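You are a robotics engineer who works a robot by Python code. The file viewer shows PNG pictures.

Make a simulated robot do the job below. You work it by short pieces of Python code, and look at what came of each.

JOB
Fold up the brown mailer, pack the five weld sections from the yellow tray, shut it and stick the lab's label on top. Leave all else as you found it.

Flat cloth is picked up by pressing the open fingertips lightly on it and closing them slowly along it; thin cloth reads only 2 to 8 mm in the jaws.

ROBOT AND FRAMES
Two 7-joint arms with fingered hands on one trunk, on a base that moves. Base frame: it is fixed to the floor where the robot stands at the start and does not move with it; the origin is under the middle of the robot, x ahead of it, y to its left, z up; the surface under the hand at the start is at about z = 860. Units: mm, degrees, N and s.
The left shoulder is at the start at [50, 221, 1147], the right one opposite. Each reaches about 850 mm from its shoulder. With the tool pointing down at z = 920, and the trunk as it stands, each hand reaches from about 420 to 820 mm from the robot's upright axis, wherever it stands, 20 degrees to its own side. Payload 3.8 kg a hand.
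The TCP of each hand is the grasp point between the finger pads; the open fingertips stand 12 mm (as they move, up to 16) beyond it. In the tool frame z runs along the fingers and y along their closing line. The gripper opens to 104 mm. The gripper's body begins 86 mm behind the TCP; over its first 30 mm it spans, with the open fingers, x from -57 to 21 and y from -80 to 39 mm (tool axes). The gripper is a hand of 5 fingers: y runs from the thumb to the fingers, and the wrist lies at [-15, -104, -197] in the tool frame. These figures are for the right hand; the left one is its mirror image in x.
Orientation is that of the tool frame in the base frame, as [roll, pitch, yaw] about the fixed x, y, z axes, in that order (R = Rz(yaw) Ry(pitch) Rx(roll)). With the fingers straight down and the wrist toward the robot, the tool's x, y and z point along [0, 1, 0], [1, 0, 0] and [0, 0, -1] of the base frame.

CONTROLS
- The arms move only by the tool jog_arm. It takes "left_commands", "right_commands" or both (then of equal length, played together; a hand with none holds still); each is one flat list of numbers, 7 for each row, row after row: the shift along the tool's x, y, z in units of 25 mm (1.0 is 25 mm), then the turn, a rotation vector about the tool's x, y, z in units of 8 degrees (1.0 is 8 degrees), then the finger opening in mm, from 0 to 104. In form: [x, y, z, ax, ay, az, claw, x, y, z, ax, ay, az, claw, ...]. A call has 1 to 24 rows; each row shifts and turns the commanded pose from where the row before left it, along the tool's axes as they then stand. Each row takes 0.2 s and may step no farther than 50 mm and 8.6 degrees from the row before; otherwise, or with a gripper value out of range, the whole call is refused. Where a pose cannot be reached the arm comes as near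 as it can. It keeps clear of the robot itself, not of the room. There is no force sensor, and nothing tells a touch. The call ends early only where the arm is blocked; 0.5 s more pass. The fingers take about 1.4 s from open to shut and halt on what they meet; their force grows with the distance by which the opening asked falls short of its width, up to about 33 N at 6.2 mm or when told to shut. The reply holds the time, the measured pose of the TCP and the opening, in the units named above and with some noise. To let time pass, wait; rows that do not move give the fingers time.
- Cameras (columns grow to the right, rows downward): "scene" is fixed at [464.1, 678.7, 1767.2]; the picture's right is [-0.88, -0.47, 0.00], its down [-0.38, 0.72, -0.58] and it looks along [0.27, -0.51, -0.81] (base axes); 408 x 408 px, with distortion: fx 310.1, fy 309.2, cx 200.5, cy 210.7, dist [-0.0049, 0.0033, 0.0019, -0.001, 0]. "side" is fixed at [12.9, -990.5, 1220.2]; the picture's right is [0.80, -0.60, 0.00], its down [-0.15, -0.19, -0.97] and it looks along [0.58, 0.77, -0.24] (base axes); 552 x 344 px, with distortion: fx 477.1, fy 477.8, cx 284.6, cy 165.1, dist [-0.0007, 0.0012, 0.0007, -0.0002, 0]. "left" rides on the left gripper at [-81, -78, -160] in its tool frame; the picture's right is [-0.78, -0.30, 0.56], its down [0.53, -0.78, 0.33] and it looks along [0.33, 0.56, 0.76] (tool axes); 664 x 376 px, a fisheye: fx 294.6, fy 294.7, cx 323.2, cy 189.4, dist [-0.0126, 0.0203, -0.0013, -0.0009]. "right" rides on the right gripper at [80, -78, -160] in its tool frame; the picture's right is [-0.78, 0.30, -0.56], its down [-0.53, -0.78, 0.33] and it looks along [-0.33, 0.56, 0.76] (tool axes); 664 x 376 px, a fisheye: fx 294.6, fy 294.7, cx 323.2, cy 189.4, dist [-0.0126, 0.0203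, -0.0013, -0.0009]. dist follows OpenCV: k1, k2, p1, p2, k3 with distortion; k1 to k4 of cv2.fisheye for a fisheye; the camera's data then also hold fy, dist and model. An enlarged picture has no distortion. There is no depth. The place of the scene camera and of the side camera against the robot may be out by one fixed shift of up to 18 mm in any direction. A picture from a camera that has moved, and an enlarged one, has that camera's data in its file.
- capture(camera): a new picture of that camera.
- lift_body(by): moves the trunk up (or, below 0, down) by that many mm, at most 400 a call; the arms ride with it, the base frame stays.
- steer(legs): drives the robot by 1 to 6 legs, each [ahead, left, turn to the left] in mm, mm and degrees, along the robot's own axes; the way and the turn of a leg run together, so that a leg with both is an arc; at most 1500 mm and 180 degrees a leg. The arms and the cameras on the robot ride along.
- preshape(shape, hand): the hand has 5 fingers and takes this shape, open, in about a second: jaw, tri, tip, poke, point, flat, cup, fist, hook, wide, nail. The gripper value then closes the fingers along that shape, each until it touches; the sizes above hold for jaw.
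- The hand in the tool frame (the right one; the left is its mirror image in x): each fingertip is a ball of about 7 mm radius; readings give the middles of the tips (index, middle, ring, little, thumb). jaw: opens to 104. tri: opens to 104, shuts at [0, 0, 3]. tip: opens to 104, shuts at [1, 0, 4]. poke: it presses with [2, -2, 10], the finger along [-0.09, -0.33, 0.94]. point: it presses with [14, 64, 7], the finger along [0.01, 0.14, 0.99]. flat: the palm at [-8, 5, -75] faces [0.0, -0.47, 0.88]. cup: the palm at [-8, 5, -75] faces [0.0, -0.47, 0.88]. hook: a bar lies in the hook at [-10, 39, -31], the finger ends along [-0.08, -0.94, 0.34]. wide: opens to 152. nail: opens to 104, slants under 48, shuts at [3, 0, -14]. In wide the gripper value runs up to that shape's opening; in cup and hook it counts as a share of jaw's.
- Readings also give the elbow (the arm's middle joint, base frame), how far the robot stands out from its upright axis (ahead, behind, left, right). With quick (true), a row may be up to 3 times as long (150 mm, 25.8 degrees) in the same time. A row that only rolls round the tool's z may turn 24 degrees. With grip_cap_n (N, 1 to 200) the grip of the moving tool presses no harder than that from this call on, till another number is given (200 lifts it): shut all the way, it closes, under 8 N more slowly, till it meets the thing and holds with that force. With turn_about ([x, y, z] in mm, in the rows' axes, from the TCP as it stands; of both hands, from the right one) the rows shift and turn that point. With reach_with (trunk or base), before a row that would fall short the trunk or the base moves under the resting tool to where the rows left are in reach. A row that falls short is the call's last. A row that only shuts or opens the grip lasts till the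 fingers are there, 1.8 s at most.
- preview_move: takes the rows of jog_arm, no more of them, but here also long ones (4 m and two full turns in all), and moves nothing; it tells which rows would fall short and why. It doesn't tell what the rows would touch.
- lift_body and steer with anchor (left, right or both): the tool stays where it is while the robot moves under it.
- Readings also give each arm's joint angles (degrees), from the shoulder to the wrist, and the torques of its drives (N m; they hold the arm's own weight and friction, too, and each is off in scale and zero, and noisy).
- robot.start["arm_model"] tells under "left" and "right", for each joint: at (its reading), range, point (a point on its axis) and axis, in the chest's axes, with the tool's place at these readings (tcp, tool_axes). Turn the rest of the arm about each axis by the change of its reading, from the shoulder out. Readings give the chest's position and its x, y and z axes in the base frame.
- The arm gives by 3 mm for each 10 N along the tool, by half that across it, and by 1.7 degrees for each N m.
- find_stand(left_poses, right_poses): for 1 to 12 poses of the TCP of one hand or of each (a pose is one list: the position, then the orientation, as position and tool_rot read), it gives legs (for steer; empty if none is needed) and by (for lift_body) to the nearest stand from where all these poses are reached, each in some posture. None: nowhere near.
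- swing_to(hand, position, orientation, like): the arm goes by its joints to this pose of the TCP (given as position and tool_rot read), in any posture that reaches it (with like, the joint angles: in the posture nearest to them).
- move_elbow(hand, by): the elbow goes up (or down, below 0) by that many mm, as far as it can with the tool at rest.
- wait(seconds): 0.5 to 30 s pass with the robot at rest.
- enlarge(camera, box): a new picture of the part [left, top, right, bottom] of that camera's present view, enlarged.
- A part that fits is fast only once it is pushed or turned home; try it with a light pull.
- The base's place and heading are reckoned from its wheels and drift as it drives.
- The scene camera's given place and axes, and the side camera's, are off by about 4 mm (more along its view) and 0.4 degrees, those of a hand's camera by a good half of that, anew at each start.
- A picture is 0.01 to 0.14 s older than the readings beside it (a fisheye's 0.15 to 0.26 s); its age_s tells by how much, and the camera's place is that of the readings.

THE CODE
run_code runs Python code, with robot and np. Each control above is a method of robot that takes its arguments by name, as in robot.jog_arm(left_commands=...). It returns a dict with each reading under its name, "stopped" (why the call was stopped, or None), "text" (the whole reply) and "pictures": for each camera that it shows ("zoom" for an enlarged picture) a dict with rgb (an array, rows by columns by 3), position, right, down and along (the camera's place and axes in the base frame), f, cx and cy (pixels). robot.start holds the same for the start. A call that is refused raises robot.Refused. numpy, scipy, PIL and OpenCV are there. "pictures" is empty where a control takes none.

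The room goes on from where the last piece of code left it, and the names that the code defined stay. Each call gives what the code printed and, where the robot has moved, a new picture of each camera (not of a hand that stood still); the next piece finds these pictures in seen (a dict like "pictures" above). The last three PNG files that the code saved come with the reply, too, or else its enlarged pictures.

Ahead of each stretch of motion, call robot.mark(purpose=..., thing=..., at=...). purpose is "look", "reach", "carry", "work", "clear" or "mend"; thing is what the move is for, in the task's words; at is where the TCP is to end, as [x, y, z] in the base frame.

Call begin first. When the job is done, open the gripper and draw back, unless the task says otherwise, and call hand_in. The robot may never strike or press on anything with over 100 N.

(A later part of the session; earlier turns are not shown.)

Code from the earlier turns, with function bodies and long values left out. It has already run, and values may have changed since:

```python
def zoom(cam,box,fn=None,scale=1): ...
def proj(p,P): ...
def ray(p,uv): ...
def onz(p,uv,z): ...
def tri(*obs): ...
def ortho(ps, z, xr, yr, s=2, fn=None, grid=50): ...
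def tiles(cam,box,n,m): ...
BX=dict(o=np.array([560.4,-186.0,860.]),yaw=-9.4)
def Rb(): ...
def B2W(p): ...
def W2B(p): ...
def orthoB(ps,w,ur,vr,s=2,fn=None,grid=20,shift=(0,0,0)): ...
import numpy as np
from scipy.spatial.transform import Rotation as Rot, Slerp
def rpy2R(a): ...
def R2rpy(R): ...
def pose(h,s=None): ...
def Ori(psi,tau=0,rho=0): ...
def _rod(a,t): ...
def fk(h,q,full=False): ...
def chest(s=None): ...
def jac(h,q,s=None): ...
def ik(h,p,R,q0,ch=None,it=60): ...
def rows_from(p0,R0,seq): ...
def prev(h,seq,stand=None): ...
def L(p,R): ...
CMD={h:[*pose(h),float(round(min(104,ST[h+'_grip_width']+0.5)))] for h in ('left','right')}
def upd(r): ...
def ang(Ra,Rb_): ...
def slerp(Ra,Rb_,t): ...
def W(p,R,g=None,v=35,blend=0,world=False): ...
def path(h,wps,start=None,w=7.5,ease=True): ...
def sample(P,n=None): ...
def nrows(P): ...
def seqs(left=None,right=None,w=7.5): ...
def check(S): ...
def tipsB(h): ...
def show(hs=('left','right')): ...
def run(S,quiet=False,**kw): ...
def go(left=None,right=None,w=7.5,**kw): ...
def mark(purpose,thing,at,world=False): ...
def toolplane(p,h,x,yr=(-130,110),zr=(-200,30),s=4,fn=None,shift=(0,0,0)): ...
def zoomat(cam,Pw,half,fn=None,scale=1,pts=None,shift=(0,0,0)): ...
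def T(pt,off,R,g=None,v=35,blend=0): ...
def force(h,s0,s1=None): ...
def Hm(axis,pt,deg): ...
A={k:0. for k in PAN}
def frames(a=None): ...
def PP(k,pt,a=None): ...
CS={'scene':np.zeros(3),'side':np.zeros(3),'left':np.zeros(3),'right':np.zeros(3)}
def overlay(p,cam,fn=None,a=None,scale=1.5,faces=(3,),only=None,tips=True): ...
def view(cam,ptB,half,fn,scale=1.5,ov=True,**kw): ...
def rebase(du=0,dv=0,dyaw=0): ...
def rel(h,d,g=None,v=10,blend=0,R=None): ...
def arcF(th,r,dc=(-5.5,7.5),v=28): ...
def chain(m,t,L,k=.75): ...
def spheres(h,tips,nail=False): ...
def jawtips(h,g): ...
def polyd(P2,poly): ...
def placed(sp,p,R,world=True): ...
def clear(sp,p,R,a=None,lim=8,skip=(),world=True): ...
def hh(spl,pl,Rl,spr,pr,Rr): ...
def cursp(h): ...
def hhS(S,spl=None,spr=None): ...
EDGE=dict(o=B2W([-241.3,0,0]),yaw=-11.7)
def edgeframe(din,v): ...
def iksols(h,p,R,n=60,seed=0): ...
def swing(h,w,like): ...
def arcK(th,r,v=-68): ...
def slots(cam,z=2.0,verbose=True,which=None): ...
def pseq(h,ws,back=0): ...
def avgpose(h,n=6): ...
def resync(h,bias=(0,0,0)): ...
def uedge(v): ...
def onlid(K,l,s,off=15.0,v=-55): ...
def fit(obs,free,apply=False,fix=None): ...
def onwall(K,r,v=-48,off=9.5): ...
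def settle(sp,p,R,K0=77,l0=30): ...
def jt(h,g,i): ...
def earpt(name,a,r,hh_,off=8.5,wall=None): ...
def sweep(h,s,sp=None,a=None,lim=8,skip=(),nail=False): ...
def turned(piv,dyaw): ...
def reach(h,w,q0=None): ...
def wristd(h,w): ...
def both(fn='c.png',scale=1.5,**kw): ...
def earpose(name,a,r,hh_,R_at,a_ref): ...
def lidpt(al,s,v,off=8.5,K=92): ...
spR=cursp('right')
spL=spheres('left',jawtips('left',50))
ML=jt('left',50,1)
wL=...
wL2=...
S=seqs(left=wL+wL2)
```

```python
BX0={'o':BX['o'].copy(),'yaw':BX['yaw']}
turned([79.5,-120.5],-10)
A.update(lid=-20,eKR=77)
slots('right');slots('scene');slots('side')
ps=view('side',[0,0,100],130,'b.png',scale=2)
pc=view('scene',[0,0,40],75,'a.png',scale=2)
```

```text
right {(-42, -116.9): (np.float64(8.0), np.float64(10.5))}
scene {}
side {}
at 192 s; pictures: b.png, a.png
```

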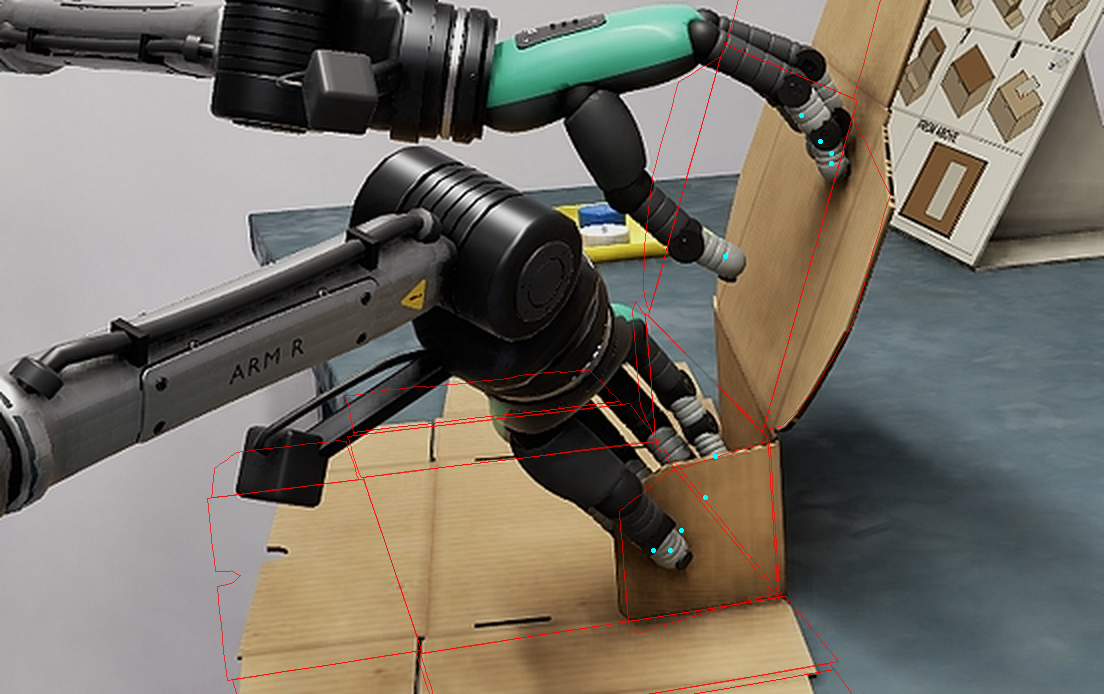

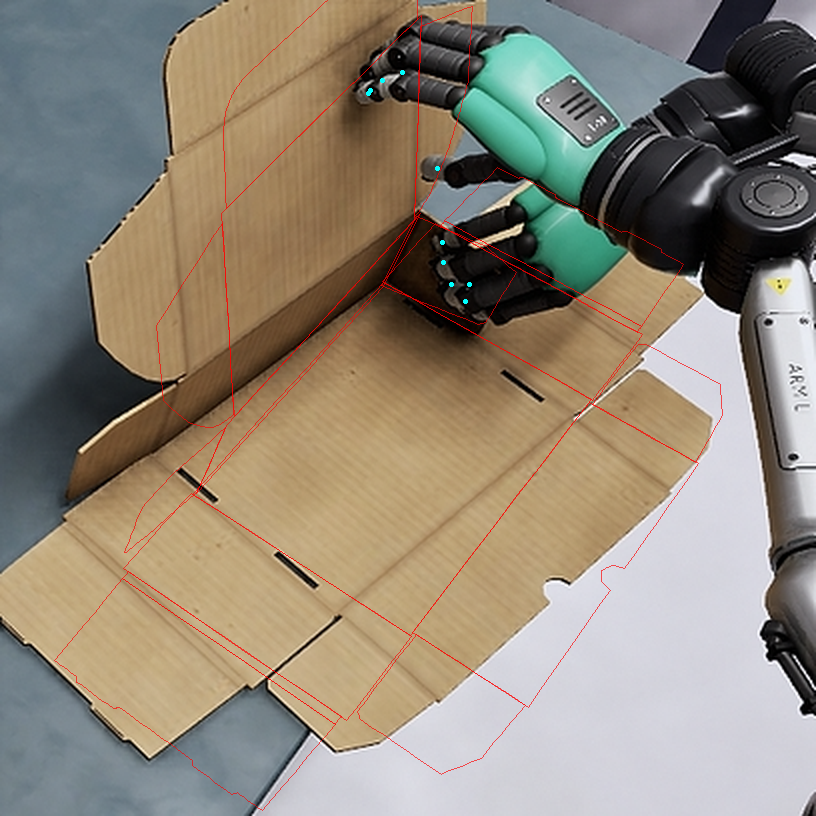

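```python
obs=[(pc,'scene',(197,485),2,'base',[42,116.9,2]),(pc,'scene',(296,570),2,'base',[-42,116.9,2]),(pc,'scene',(522,386),2,'base',[-42,-116.9,2]),(ps,'side',(513,622),2,'base',[-42,-116.9,2]),(ps,'side',(889,110),2,'lid',[311,-112.5,1.5]),(pc,'scene',(166,158),2,'lid',[311,112.5,1.5]),(ps,'side',(777,436),2,'K',[156.7,-120.5,0])]
fit(obs,['du','dv','dyaw','lid','K'],apply=True)
print(BX)
slots('right');slots('scene');slots('side')
A['eKR']=100
pc=view('scene',[0,0,40],75,'a.png',scale=2)
print([round(uedge(v)) for v in(-280,-120,0,120,280)]);show()
```

```text
{'du': 21.6, 'dv': 6.1, 'dyaw': -9.4, 'lid': -23.3, 'K': 92.3} res px [0, -1, -1, -1, -1, 1, -2, 0, 1, 1, 1, 4, 1, 3]
{'o': array([ 423.20158766, -102.26805403,  860.        ]), 'yaw': -23.4}
{'o': array([ 423.20158766, -102.26805403,  860.        ]), 'yaw': -23.4}
right {(42, 116.9): (np.float64(-7.0), np.float64(-6.6)), (-42, 116.9): (np.float64(-5.2), np.float64(-6.8)), (42, -116.9): (np.float64(-11.5), np.float64(-10.3)), (-42, -116.9): (np.float64(-1.1), np.float64(-2.5))}
scene {(42, 116.9): (np.float64(-1.4), np.float64(0.6)), (-42, 116.9): (np.float64(-1.4), np.float64(0.3)), (-42, -116.9): (np.float64(0.1), np.float64(-1.5))}
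side {(-42, -116.9): (np.float64(1.4), np.float64(-0.4))}
[-27, -60, -85, -110, -143]
left tcpB [ 84.4 -78.9 177.8] err [ 2.   1.  -0.8] rot 0.2 g 50.3 q [90, 13, -84, 75, 7, -50, 78]
   tips [[109.7, -85.1, 195.5], [112.0, -68.2, 196.8], [109.6, -51.9, 199.9], [102.8, -36.9, 210.3], [61.3, -79.1, 153.8]]
right tcpB [  25.3 -127.7   36.6] err [2.1 1.6 3. ] rot 0.5 g 3.9 q [70, 41, -62, 83, 86, -49, -74]
   tips [[20.9, -121.3, 31.6], [33.9, -119.3, 39.4], [45.0, -117.4, 53.1], [50.5, -114.6, 71.1], [27.7, -133.2, 35.6]]
at 192 s; pictures: a.png
```

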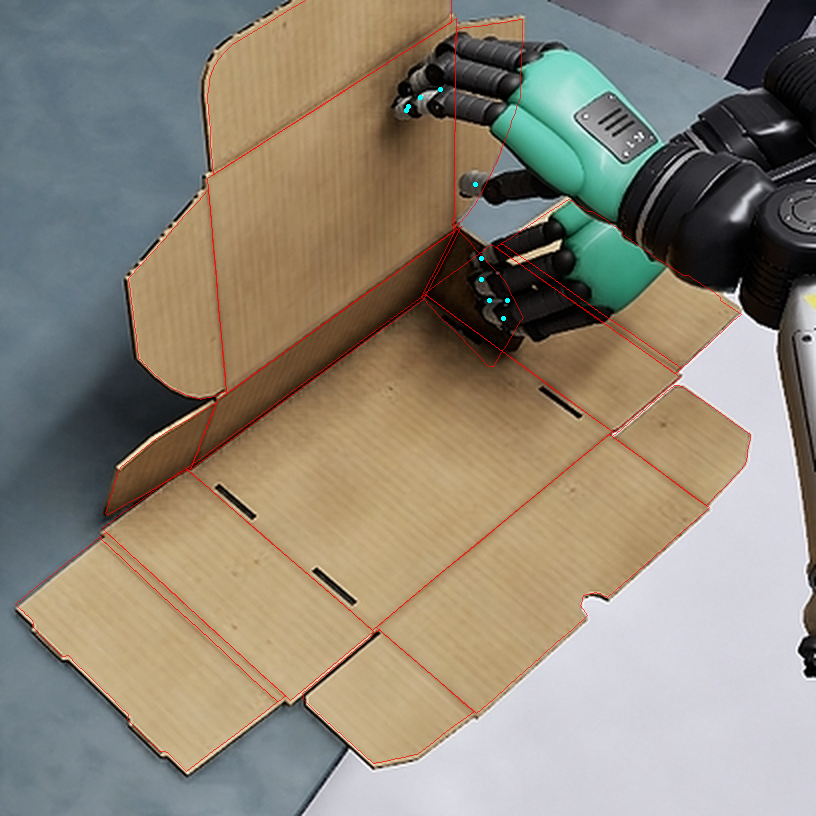

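```python
A['eKR']=82
wL2=[T(lidpt(al,125,vv),ML,Ori(ps_,t),50,v=10,blend=10) for al,vv,ps_,t in((-24,-100,-3,41),(-36,-110,-3,38),(-48,-110,-3,35))]
S=seqs(left=wL2);print(len(S['left']),hhS(S),[wristd('left',w) for w in wL2]);check(S)
print(clear(cursp('left'),wL2[-1]['p'],wL2[-1]['R'],a={'lid':-48}))
mark('work','mailer: bend the lid back out of the way',W2B(wL2[-1]['p']))
run(S);show(['right'])
slots('scene');slots('side')
ps=view('side',[0,0,100],130,'b.png',scale=2,a={'lid':-48})
```

```text
9 (2.6, 'cam', 'wrist', 8) [539, 568, 593]
left 9 rows: every row is in reach
{'lid:mid3': -1.4, 'lid:ring3': 2.0, 'dR:idx3': 0.1, 'dR:mid3': -0.9}
t 194.6
left tcpB [ 132.7 -120.4  156. ] err [ 1.  -0.9 -0.5] rot 0.3 g 50.4 q [92, -5, -83, 46, 21, -38, 64]
   tips [[161.1, -127.2, 170.6], [162.1, -112.0, 171.4], [161.6, -94.5, 174.9], [156.8, -79.3, 186.0], [106.9, -119.5, 135.0]]
right tcpB [  24.8 -127.7   37. ] err [1.5 1.5 3.4] rot 0.5 g 3.9 q [70, 41, -62, 83, 86, -49, -74]
   tips [[20.3, -121.3, 32.0], [32.7, -120.0, 41.5], [45.2, -118.9, 54.5], [50.0, -114.6, 71.5], [27.2, -133.2, 36.0]]
scene {(-42, -116.9): (np.float64(0.7), np.float64(6.8))}
side {(-42, -116.9): (np.float64(1.6), np.float64(8.5))}
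at 195 s; pictures: scene, left, side, b.png
```

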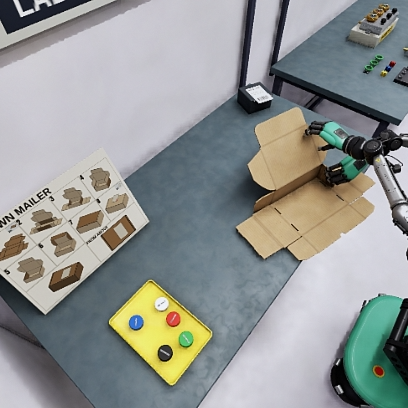

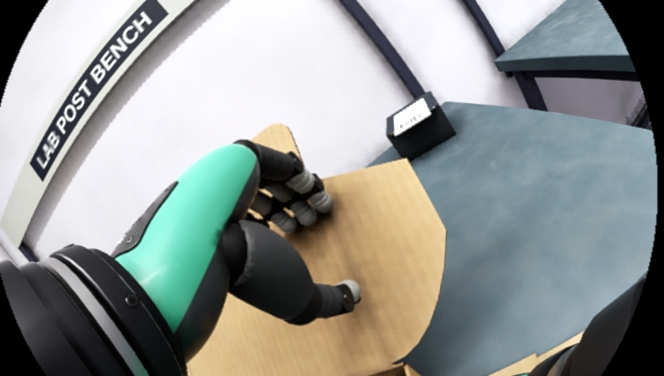

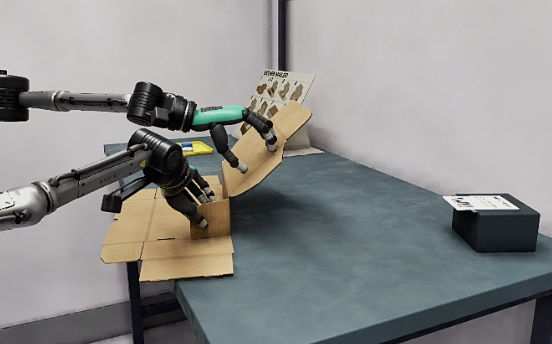

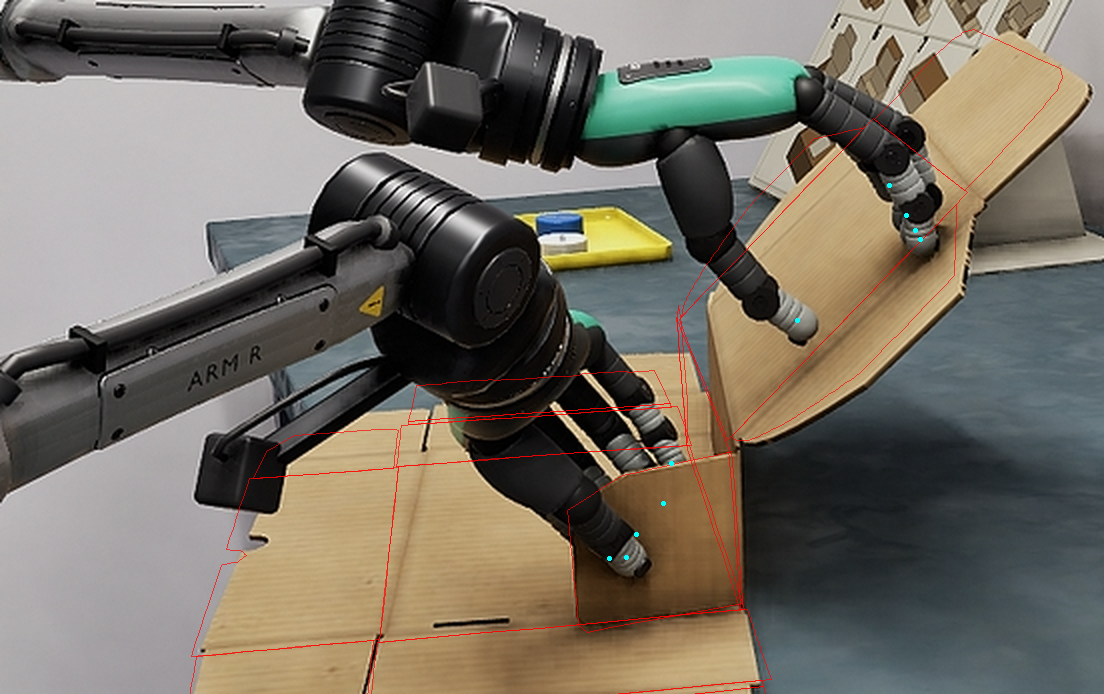

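```python
BX.update(turned([79.5,-120.5],-3.9))
A.update(lid=-52,K=91,eKR=79)
def slotfit(cams=('scene',),apply=True,extra=()):
    P=[];Q=[]
    for c in cams:
        for k,a in slots(c).items(): P.append(k);Q.append(a)
    for k,a in extra: P.append(k);Q.append(a)
    P=np.array(P,float);Q=np.array(Q,float)
    if len(P)<2: print('too few');return
    p=P-P.mean(0);q=Q-Q.mean(0);th=np.arctan2((p[:,0]*q[:,1]-p[:,1]*q[:,0]).sum(),(p*q).sum())
    R=np.array([[np.cos(th),-np.sin(th)],[np.sin(th),np.cos(th)]]);d=Q.mean(0)-R@P.mean(0)
    print('slotfit',d.round(1),round(np.degrees(th),2),'res',np.abs(P@R.T+d-Q).max().round(1))
    if apply: rebase(d[0],d[1],np.degrees(th))
slotfit(('scene','side'))
print(CS)
pc=view('scene',[0,0,40],75,'a.png',scale=2)
show()
```

```text
scene {(42, 116.9): (np.float64(2.7), np.float64(-3.9)), (-42, 116.9): (np.float64(2.1), np.float64(-3.5)), (-42, -116.9): (np.float64(0.0), np.float64(-1.3))}
side {(-42, -116.9): (np.float64(1.3), np.float64(0.0))}
slotfit [ 1.5 -2.4] -0.53 res 2.0
{'o': array([ 433.19580065, -103.69571814,  860.        ]), 'yaw': np.float64(-27.83494737899734)}
{'scene': array([-3.69937639, -1.1556935 ,  0.        ]), 'side': array([-2.79557263,  2.72194982,  2.7       ]), 'left': array([0., 0., 0.]), 'right': array([0., 0., 0.])}
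left tcpB [ 132.1 -113.2  156. ] err [ 1.  -0.8 -0.5] rot 0.3 g 50.4 q [92, -5, -83, 46, 21, -38, 64]
   tips [[161.0, -117.8, 170.6], [160.7, -102.5, 171.4], [158.9, -85.2, 174.9], [152.9, -70.4, 186.0], [106.4, -114.3, 135.0]]
right tcpB [  25.  -128.8   37. ] err [1.4 1.7 3.4] rot 0.5 g 3.9 q [70, 41, -62, 83, 86, -49, -74]
   tips [[20.1, -122.8, 32.0], [32.3, -120.5, 41.5], [44.8, -118.5, 54.5], [49.2, -113.8, 71.5], [27.9, -134.1, 36.0]]
at 195 s; pictures: a.png
```

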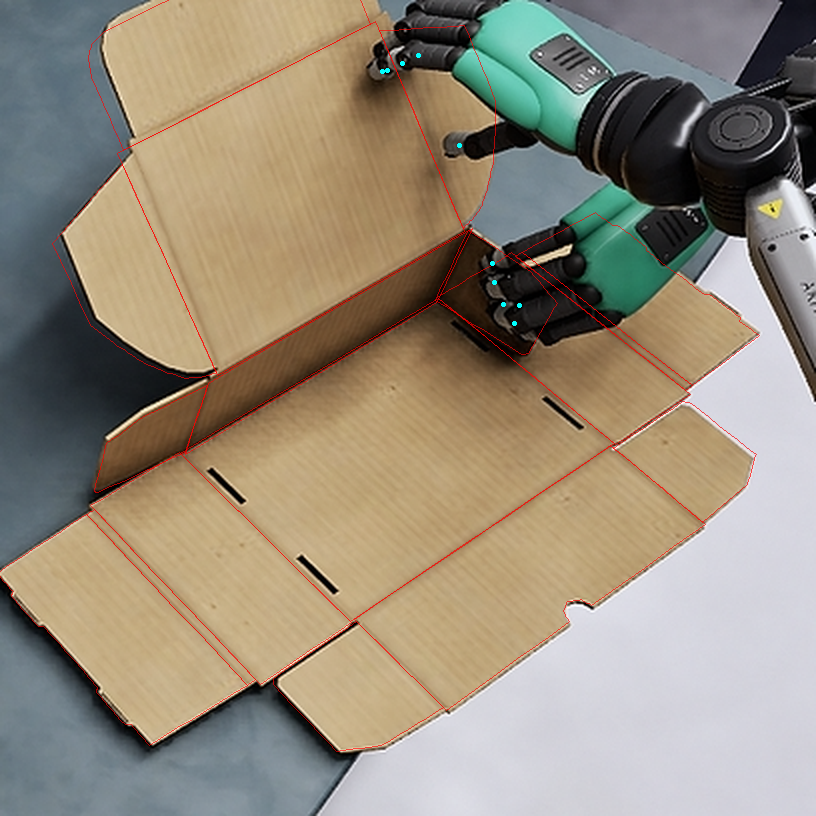

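```python
A.update(lid=-18)
IL=jt('left',55,0);sp=spheres('left',jawtips('left',55))
for psi in(0,-15,-30):
    for tau in(10,20,30):
        w=T(earpt('eKL',-6,56,42)+[4,0,0],IL,Ori(psi,tau),55)
        print(psi,tau,wristd('left',w),clear(sp,w['p'],w['R'],lim=10))
print([round(uedge(v)) for v in(-280,-120,0,120,280)],EDGE)
```

```text
0 10 608 {'eKL:idx2': 6.8, 'eKL:idx3': 4.0, 'eKL:mid2': 6.6, 'eKL:mid3': 2.3, 'dL:idx1': 4.3, 'dL:palm': 6.8}
0 20 586 {'eKL:idx1': 6.1, 'eKL:idx2': 2.0, 'eKL:idx3': 4.0, 'eKL:mid2': 3.1, 'eKL:mid3': 2.4, 'eKL:ring3': 9.4}
0 30 574 {'eKL:idx1': 3.3, 'eKL:idx2': -2.7, 'eKL:idx3': 1.5, 'eKL:mid2': -0.7, 'eKL:mid3': -0.1, 'eKL:ring2': 8.3, 'eKL:ring3': 8.0, 'oL:th3': -0.9, 'z0:th3': 2.1}
-15 10 633 {'eKL:idx2': 6.5, 'eKL:idx3': 4.0, 'eKL:mid3': 6.7, 'dL:idx1': 7.8, 'dL:palm': 9.5}
-15 20 615 {'eKL:idx1': 6.7, 'eKL:idx2': 1.8, 'eKL:idx3': 4.0, 'eKL:mid2': 6.8, 'eKL:mid3': 6.8}
-15 30 606 {'eKL:idx1': 4.8, 'eKL:idx2': -2.9, 'eKL:idx3': 1.3, 'eKL:mid2': 2.9, 'eKL:mid3': 4.2, 'oL:th3': -0.9, 'tL:th3': 0.4, 'iL:th3': 5.4, 'z0:th3': 2.1}
-30 10 668 {'eKL:idx1': 10.0, 'eKL:idx2': 6.0, 'eKL:idx3': 4.0}
-30 20 656 {'eKL:idx1': 7.4, 'eKL:idx2': 1.7, 'eKL:idx3': 4.0}
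-30 30 652 {'eKL:idx1': 6.4, 'eKL:idx2': -2.6, 'eKL:idx3': 1.3, 'eKL:mid2': 6.8, 'eKL:mid3': 8.4, 'oL:th3': 4.4, 'tL:th3': -0.2, 'iL:th3': -0.9, 'z0:th3': 2.1}
[-16, -62, -97, -132, -178] {'o': array([ 324.09616311, -142.24889153,  860.        ]), 'yaw': -11.7, 'drift': array([ 5., -4.,  0.])}
at 195 s; pictures: none, as the robot has not moved
```

```python
RE=Ori(-5,17)
pe=earpt('eKL',-6,56,42)+[6,0,3]
wL=[T(lidpt(-32,125,-90),ML,Ori(-3,38),50,v=18,blend=10),T(lidpt(-2,125,-30),ML,Ori(-3,36),52,v=28,blend=25),T([62,130,125],IL,Ori(-5,24),55,v=42,blend=40),T(pe+[0,0,46],IL,RE,55,v=25,blend=12),T(pe,IL,RE,55,v=14)]
S=seqs(left=wL);print(len(S['left']),hhS(S),sweep('left',S['left'][5:],a={'lid':-10}));check(S)
mark('reach','mailer: left back ear',W2B(wL[-1]['p']))
if hhS(S)[0]>5:
    run(S)
    slotfit(('scene','side'),apply=False)
    ps=view('side',[0,0,100],130,'b.png',scale=2)
```

```text
17 (11.0, 'cam', 'wrist', 0) {'dL:idx2': (-7.7, 6), 'dL:idx3': (-7.7, 6), 'dL:mid2': (-6.7, 6), 'dL:mid3': (-6.6, 6), 'dL:ring2': (1.9, 6), 'dL:ring3': (4.0, 5), 'dL:idx1': (-8.0, 8), 'dL:mid1': (-2.8, 7), 'dL:ring1': (4.7, 6), 'eKL:idx3': (6.0, 11), 'eKL:mid3': (5.9, 11), 'eKL:idx2': (5.8, 11)}
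left 17 rows: every row is in reach
t 198.5
left tcpB [ 66.8 184.1  36.4] err [ 1.1 -0.2 -3.6] rot 0.2 g 55.1 q [88, 24, -85, 41, 93, -30, -11]
   tips [[100.8, 174.8, 42.4], [102.3, 191.8, 42.3], [101.7, 208.2, 45.8], [101.9, 223.9, 58.8], [34.5, 186.6, 23.7]]
scene {(-42, -116.9): (np.float64(0.2), np.float64(5.0))}
side {(-42, -116.9): (np.float64(1.2), np.float64(6.0))}
slotfit [0.7 5.5] 0.0 res 0.5
at 198 s; pictures: scene, left, side, b.png
```

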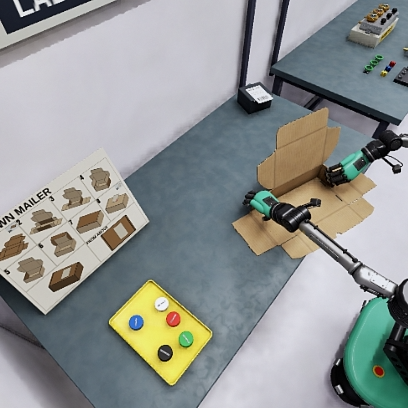

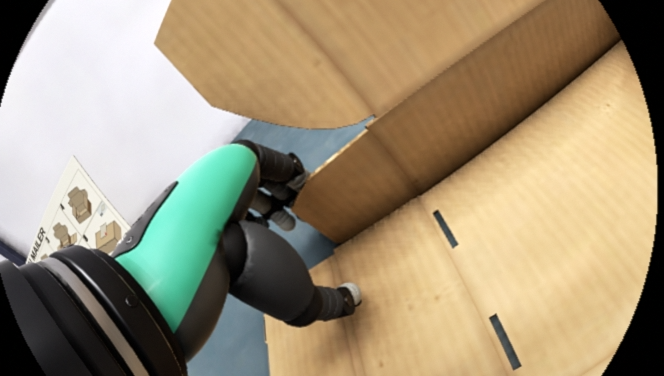

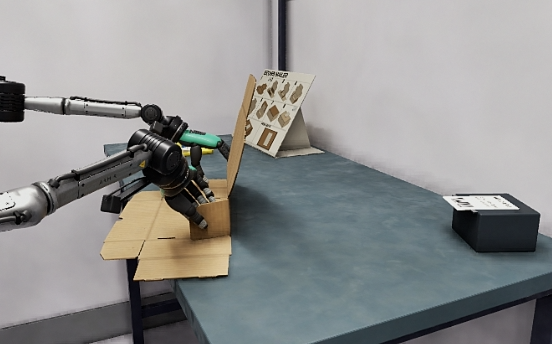

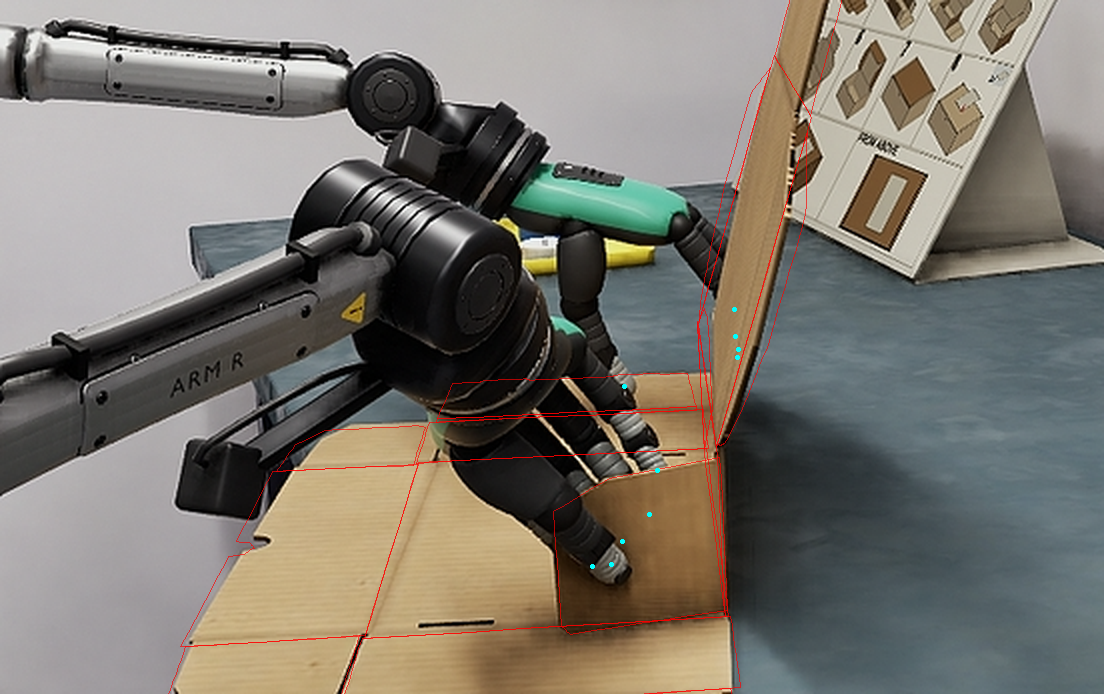

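```python
BX.update(turned([79.5,-120.5],-2.6))
A.update(lid=-14,eKR=76)
slots('left')
slotfit(('scene','side'))
pc=view('scene',[0,0,40],75,'a.png',scale=2)
pl,pr=both()
show()
print([round(uedge(v)) for v in(-280,-120,0,120,280)])
```

```text
left {(42, 116.9): (np.float64(-2.6), np.float64(-1.1)), (-42, 116.9): (np.float64(-2.3), np.float64(-1.4))}
scene {(-42, -116.9): (np.float64(0.0), np.float64(-0.5))}
side {(-42, -116.9): (np.float64(1.0), np.float64(0.5))}
slotfit [0.5 0. ] 0.0 res 0.5
{'o': array([ 440.15903171, -103.46014621,  860.        ]), 'yaw': np.float64(-30.434947378997343)}
left tcpB [ 52.5 183.2  36.4] err [ 1.1 -0.1 -3.6] rot 0.2 g 55.1 q [88, 24, -85, 41, 93, -30, -11]
   tips [[86.9, 175.5, 42.4], [87.6, 192.5, 42.3], [86.3, 208.8, 45.8], [85.7, 224.5, 58.8], [20.1, 184.3, 23.7]]
right tcpB [  25.9 -131.9   36.1] err [2.3 1.1 2.5] rot 0.5 g 3.9 q [70, 41, -62, 83, 86, -49, -74]
   tips [[19.8, -126.8, 30.5], [33.5, -123.6, 40.4], [45.6, -121.5, 52.2], [49.5, -115.8, 70.6], [29.0, -137.0, 35.1]]
[-11, -65, -106, -146, -201]
at 198 s; pictures: a.png, c.png
```

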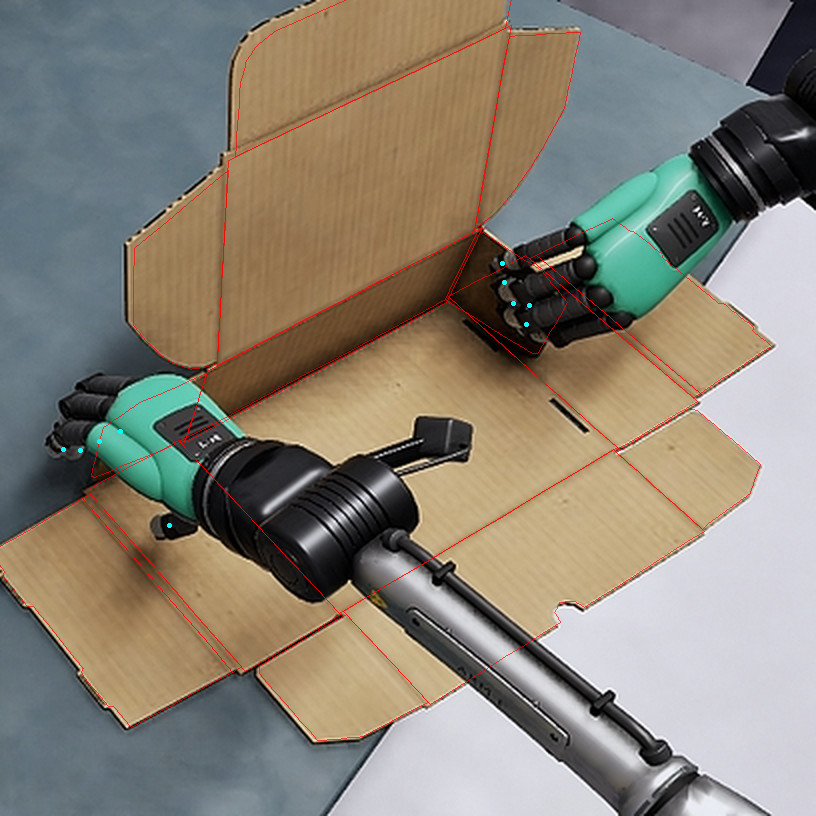

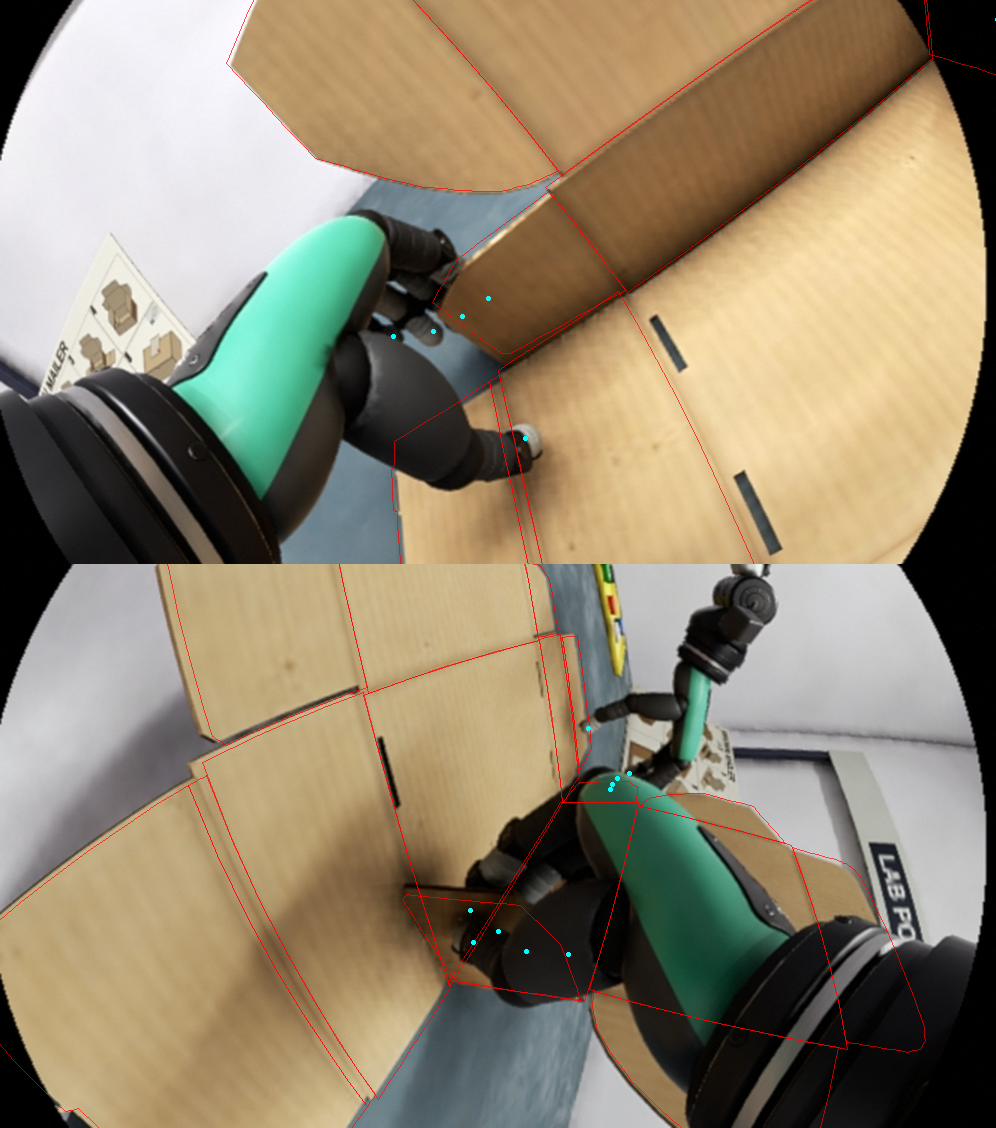

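```python
def rz(d): return Rot.from_euler('z',d,degrees=True).as_matrix()
E0=EDGE['o']+EDGE['drift'];RT=rz(EDGE['yaw'])
piv=np.array([79.5,-120.5,0]);pw=B2W(piv);pt=RT.T@(pw-E0);print('pivot in table frame',pt)
pt2=pt.copy();pt2[0]=79.5+39;pw2=E0+RT@pt2;pw2[2]=860
BA={'o':BX['o'].copy(),'yaw':float(BX['yaw'])}
def frame_at(t):
    y=BA['yaw']+(EDGE['yaw']-BA['yaw'])*t;p=pw+(pw2-pw)*t;return {'o':p-rz(y)@piv,'yaw':y}
wL=[];wR=[]
for t in(.25,.5,.75,1):
    BX.update(frame_at(t))
    wL.append(T(earpt('eKL',2,56,42,wall=91)+[0,0,2],IL,Ori(-3-32*t,17+2*t),55,v=11,blend=10))
    wR.append(W(CMD['right'][0]+(pw2-pw)*t+[0,0,3],CMD['right'][1],0,v=11,blend=10,world=True))
BT=dict(BX);print(BT,[round(uedge(v)) for v in(-280,0,280)])
S=seqs(left=wL,right=wR);print(len(S['left']),hhS(S));check(S)
mark('carry','mailer: draw the blank square to the bench edge',wL[-1]['p'],world=True)
run(S)
A.update(eKR=93,eKL=2)
slots('left');slotfit(('scene','side'))
pc=view('scene',[0,0,40],75,'a.png',scale=2)
```

```text
pivot in table frame [136.66245991 -75.22805741   0.        ]
{'o': array([ 376.46642752, -109.82627718,  860.        ]), 'yaw': -11.7} [-39, -39, -39]
12 (210.4, 'cam', 'palm', 0)
left 12 rows: every row is in reach
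right 12 rows: every row is in reach
t 201.9
left tcpB [ 64.2 200.8  36.3] err [ 3.1 -0.2 -1.4] rot 0.3 g 54.5 q [84, 50, -85, 77, 99, -28, -20]
   tips [[88.4, 176.6, 43.9], [98.6, 190.0, 43.5], [106.3, 204.6, 46.9], [113.8, 218.4, 59.8], [37.9, 218.8, 22.5]]
right tcpB [  23.  -112.3   37. ] err [0.4 2.  0.4] rot 0.1 g 3.9 q [68, 44, -62, 88, 84, -48, -70]
   tips [[18.7, -105.5, 31.4], [32.5, -105.2, 41.7], [44.0, -107.4, 54.4], [50.6, -104.6, 71.3], [23.3, -117.2, 35.6]]
left {(42, 116.9): (np.float64(-4.3), np.float64(3.5)), (-42, 116.9): (np.float64(-3.9), np.float64(3.1)), (-42, -116.9): (np.float64(-2.3), np.float64(1.0))}
scene {(-42, -116.9): (np.float64(0.2), np.float64(0.8))}
side {(-42, 116.9): (np.float64(-2.5), np.float64(2.2)), (-42, -116.9): (np.float64(-0.3), np.float64(1.8))}
slotfit [-1.3  2. ] 0.6 res 0.8
{'o': array([ 375.63016557, -107.57360444,  860.        ]), 'yaw': np.float64(-11.101919210583185)}
at 202 s; pictures: scene, right, left, side, a.png
```

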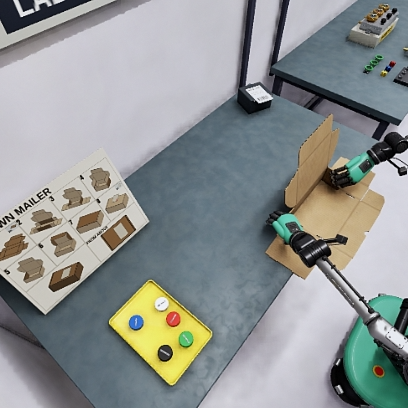

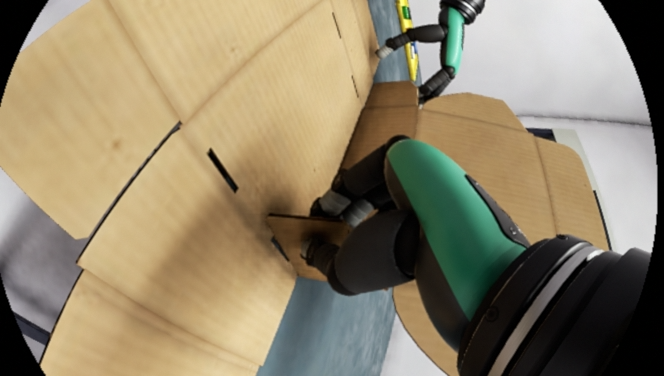

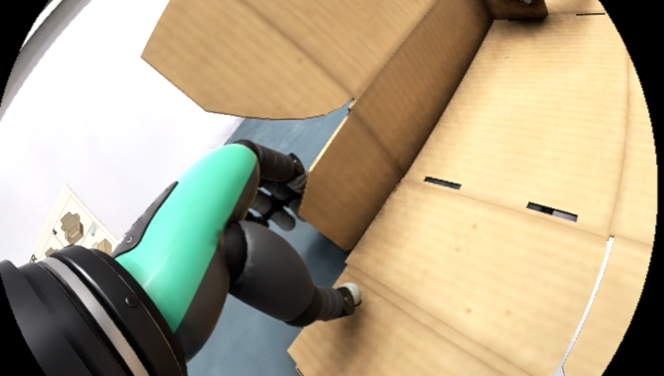

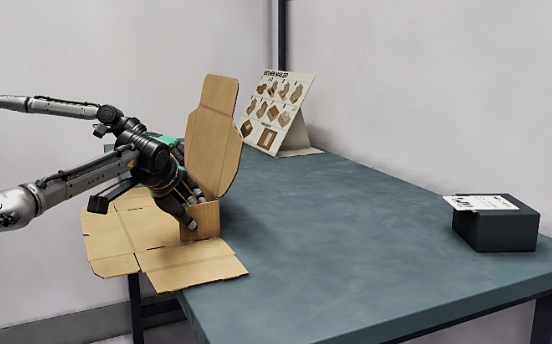

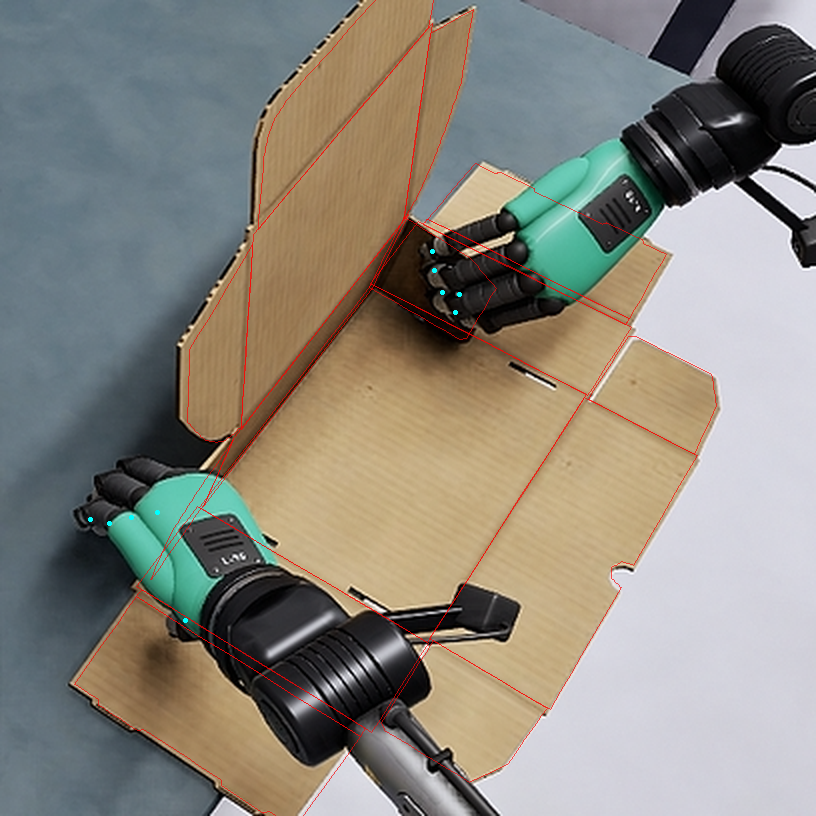

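```python
rebase(-1,0.5,0)
A.update(K=75,eKR=78,eKL=0)
RH=Ori(85,0,0)
p0=W2B(CMD['right'][0]);R0=Rb().T@CMD['right'][1]
wR=[W(p0+[0,-4,6],R0,50,v=8,blend=4),W(p0+[-32,-4,50],R0,60,v=22,blend=20),W([-2,-40,85],slerp(R0,RH,.7),90,v=28,blend=25),W([15,-28,35],RH,104,v=22,blend=8),W([15,-28,9.5],RH,104,v=9)]
wL=[rel('left',[16,0,-2],v=4)]
S=seqs(right=wR);print(len(S['right']),sweep('right',S['right'][3:]),hhS(S),wristd('right',wR[-1]));check(S)
spR=spheres('right',jawtips('right',104))
el=[(8,Ori(-38,20,0)),(25,Ori(-42,20,-3)),(45,Ori(-42,18,-8)),(70,Ori(-40,18,-12)),(95,Ori(-38,18,-15)),(118,Ori(-35,20,-15)),(142,Ori(-35,22,-15))]
I45=jt('left',45,0)
for a,R in el:
    K=90 if a<100 else 80
    w=T(earpt('eKL',a,60,40,wall=K),I45,R,45)
    print(a,hh(spheres('left',jawtips('left',45)),w['p'],w['R'],spR,wR[-1]['p'],wR[-1]['R']),clear(spheres('left',jawtips('left',45)),w['p'],w['R'],a={'eKL':a,'K':K},lim=5),clear(spR,wR[-1]['p'],wR[-1]['R'],a={'eKL':a,'K':K},lim=10,skip=('base',)))
```

```text
{'o': array([ 374.74515678, -106.8904065 ,  860.        ]), 'yaw': np.float64(-11.101919210583185)}
15 {'base:idx3': (-3.5, 11), 'base:mid3': (-4.5, 11), 'base:ring3': (-0.5, 11), 'base:th3': (-3.0, 11), 'z0:mid3': (-1.5, 11)} (162.9, 'idx2', 'ring1', 12) 587
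right 15 rows: every row is in reach
8 (142.9, 'idx3', 'lit3') {'eKL:idx2': -1.2, 'eKL:idx3': 0.0} {'K:lit1': 8.1, 'K:lit2': 8.0, 'K:lit3': 8.0, 'lid:lit1': 9.1, 'lid:palm': 9.8, 'z0:mid3': -1.5}
25 (139.1, 'idx3', 'ring3') {'eKL:idx2': -0.4, 'eKL:idx3': 0.0} {'K:lit1': 8.1, 'K:lit2': 8.0, 'K:lit3': 8.0, 'lid:lit1': 9.1, 'lid:palm': 9.8, 'z0:mid3': -1.5}
45 (129.3, 'idx3', 'ring3') {'eKL:idx2': 1.2, 'eKL:idx3': 0.0} {'K:lit1': 8.1, 'K:lit2': 8.0, 'K:lit3': 8.0, 'lid:lit1': 9.1, 'lid:palm': 9.8, 'z0:mid3': -1.5}
70 (109.4, 'idx3', 'idx3') {'eKL:idx2': 0.8, 'eKL:idx3': 0.0} {'K:lit1': 8.1, 'K:lit2': 8.0, 'K:lit3': 8.0, 'lid:lit1': 9.1, 'lid:palm': 9.8, 'z0:mid3': -1.5}
95 (85.0, 'idx3', 'idx3') {'eKL:idx2': -0.6, 'eKL:idx3': -0.6} {'K:lit1': 8.1, 'K:lit2': 8.0, 'K:lit3': 8.0, 'lid:lit1': 9.1, 'lid:palm': 9.8, 'z0:mid3': -1.5}
118 (66.8, 'idx3', 'mid2') {'eKL:idx2': -0.4, 'eKL:idx3': -0.4} {'z0:mid3': -1.5}
142 (46.1, 'idx3', 'ring2') {'eKL:idx2': -0.7, 'eKL:idx3': -0.7, 'eKL:mid2': -0.1, 'eKL:mid3': -0.1, 'eKL:ring2': 2.4, 'eKL:ring3': 1.7} {'z0:mid3': -1.5}
at 202 s; pictures: scene, side
```

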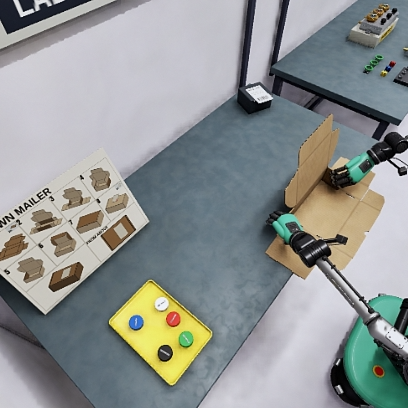

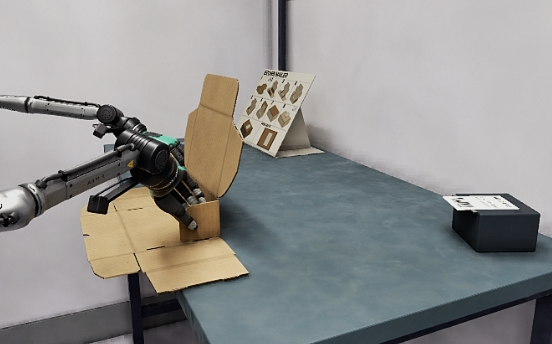

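```python
wR[-2]=W([10,-28,35],RH,104,v=22,blend=8);wR[-1]=W([10,-28,9.5],RH,104,v=9)
S=seqs(right=wR);n=len(S['right'])
sl=seqs(left=[rel('left',[17,0,-2],v=6)])['left'];S['left']=sl+[sl[-1]]*(n-len(sl))
mark('reach','mailer: hold the base down',W2B(wR[-1]['p']))
run(S)
slots('left');slots('right');slotfit(('scene','side'),apply=False)
ps=view('side',[0,0,100],130,'b.png',scale=2)
pl,pr=both()
```

```text
t 205.4
right tcpB [ 11.1 -26.3  13.4] err [1.1 1.7 3.9] rot 0.9 g 98.3 q [78, 17, -64, 53, 94, -71, -57]
   tips [[10.4, 32.3, 10.2], [26.8, 31.7, 10.2], [44.6, 31.4, 13.8], [58.6, 26.4, 33.4], [5.6, -84.8, 11.0]]
left tcpB [ 84.3 197.4  33.8] err [ 1.9 -0.4 -1.9] rot 0.3 g 54.5 q [83, 47, -83, 71, 102, -29, -24]
   tips [[108.2, 173.0, 41.4], [118.6, 186.2, 41.0], [126.4, 200.7, 44.4], [134.0, 214.5, 57.3], [58.1, 215.7, 20.0]]
left {(42, 116.9): (np.float64(-3.5), np.float64(-0.4)), (-42, 116.9): (np.float64(-0.6), np.float64(0.8)), (42, -116.9): (np.float64(8.8), np.float64(1.2)), (-42, -116.9): (np.float64(-7.0), np.float64(-0.3))}
right {(42, 116.9): (np.float64(-2.1), np.float64(-1.7)), (-42, 116.9): (np.float64(-1.6), np.float64(0.3)), (-42, -116.9): (np.float64(-5.1), np.float64(0.1))}
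scene {(-42, -116.9): (np.float64(-3.2), np.float64(-1.1))}
side {(-42, 116.9): (np.float64(-0.1), np.float64(0.1)), (-42, -116.9): (np.float64(-3.2), np.float64(0.0))}
slotfit [-1.7 -0.9] -0.76 res 0.8
at 205 s; pictures: scene, right, left, side, b.png, c.png
```

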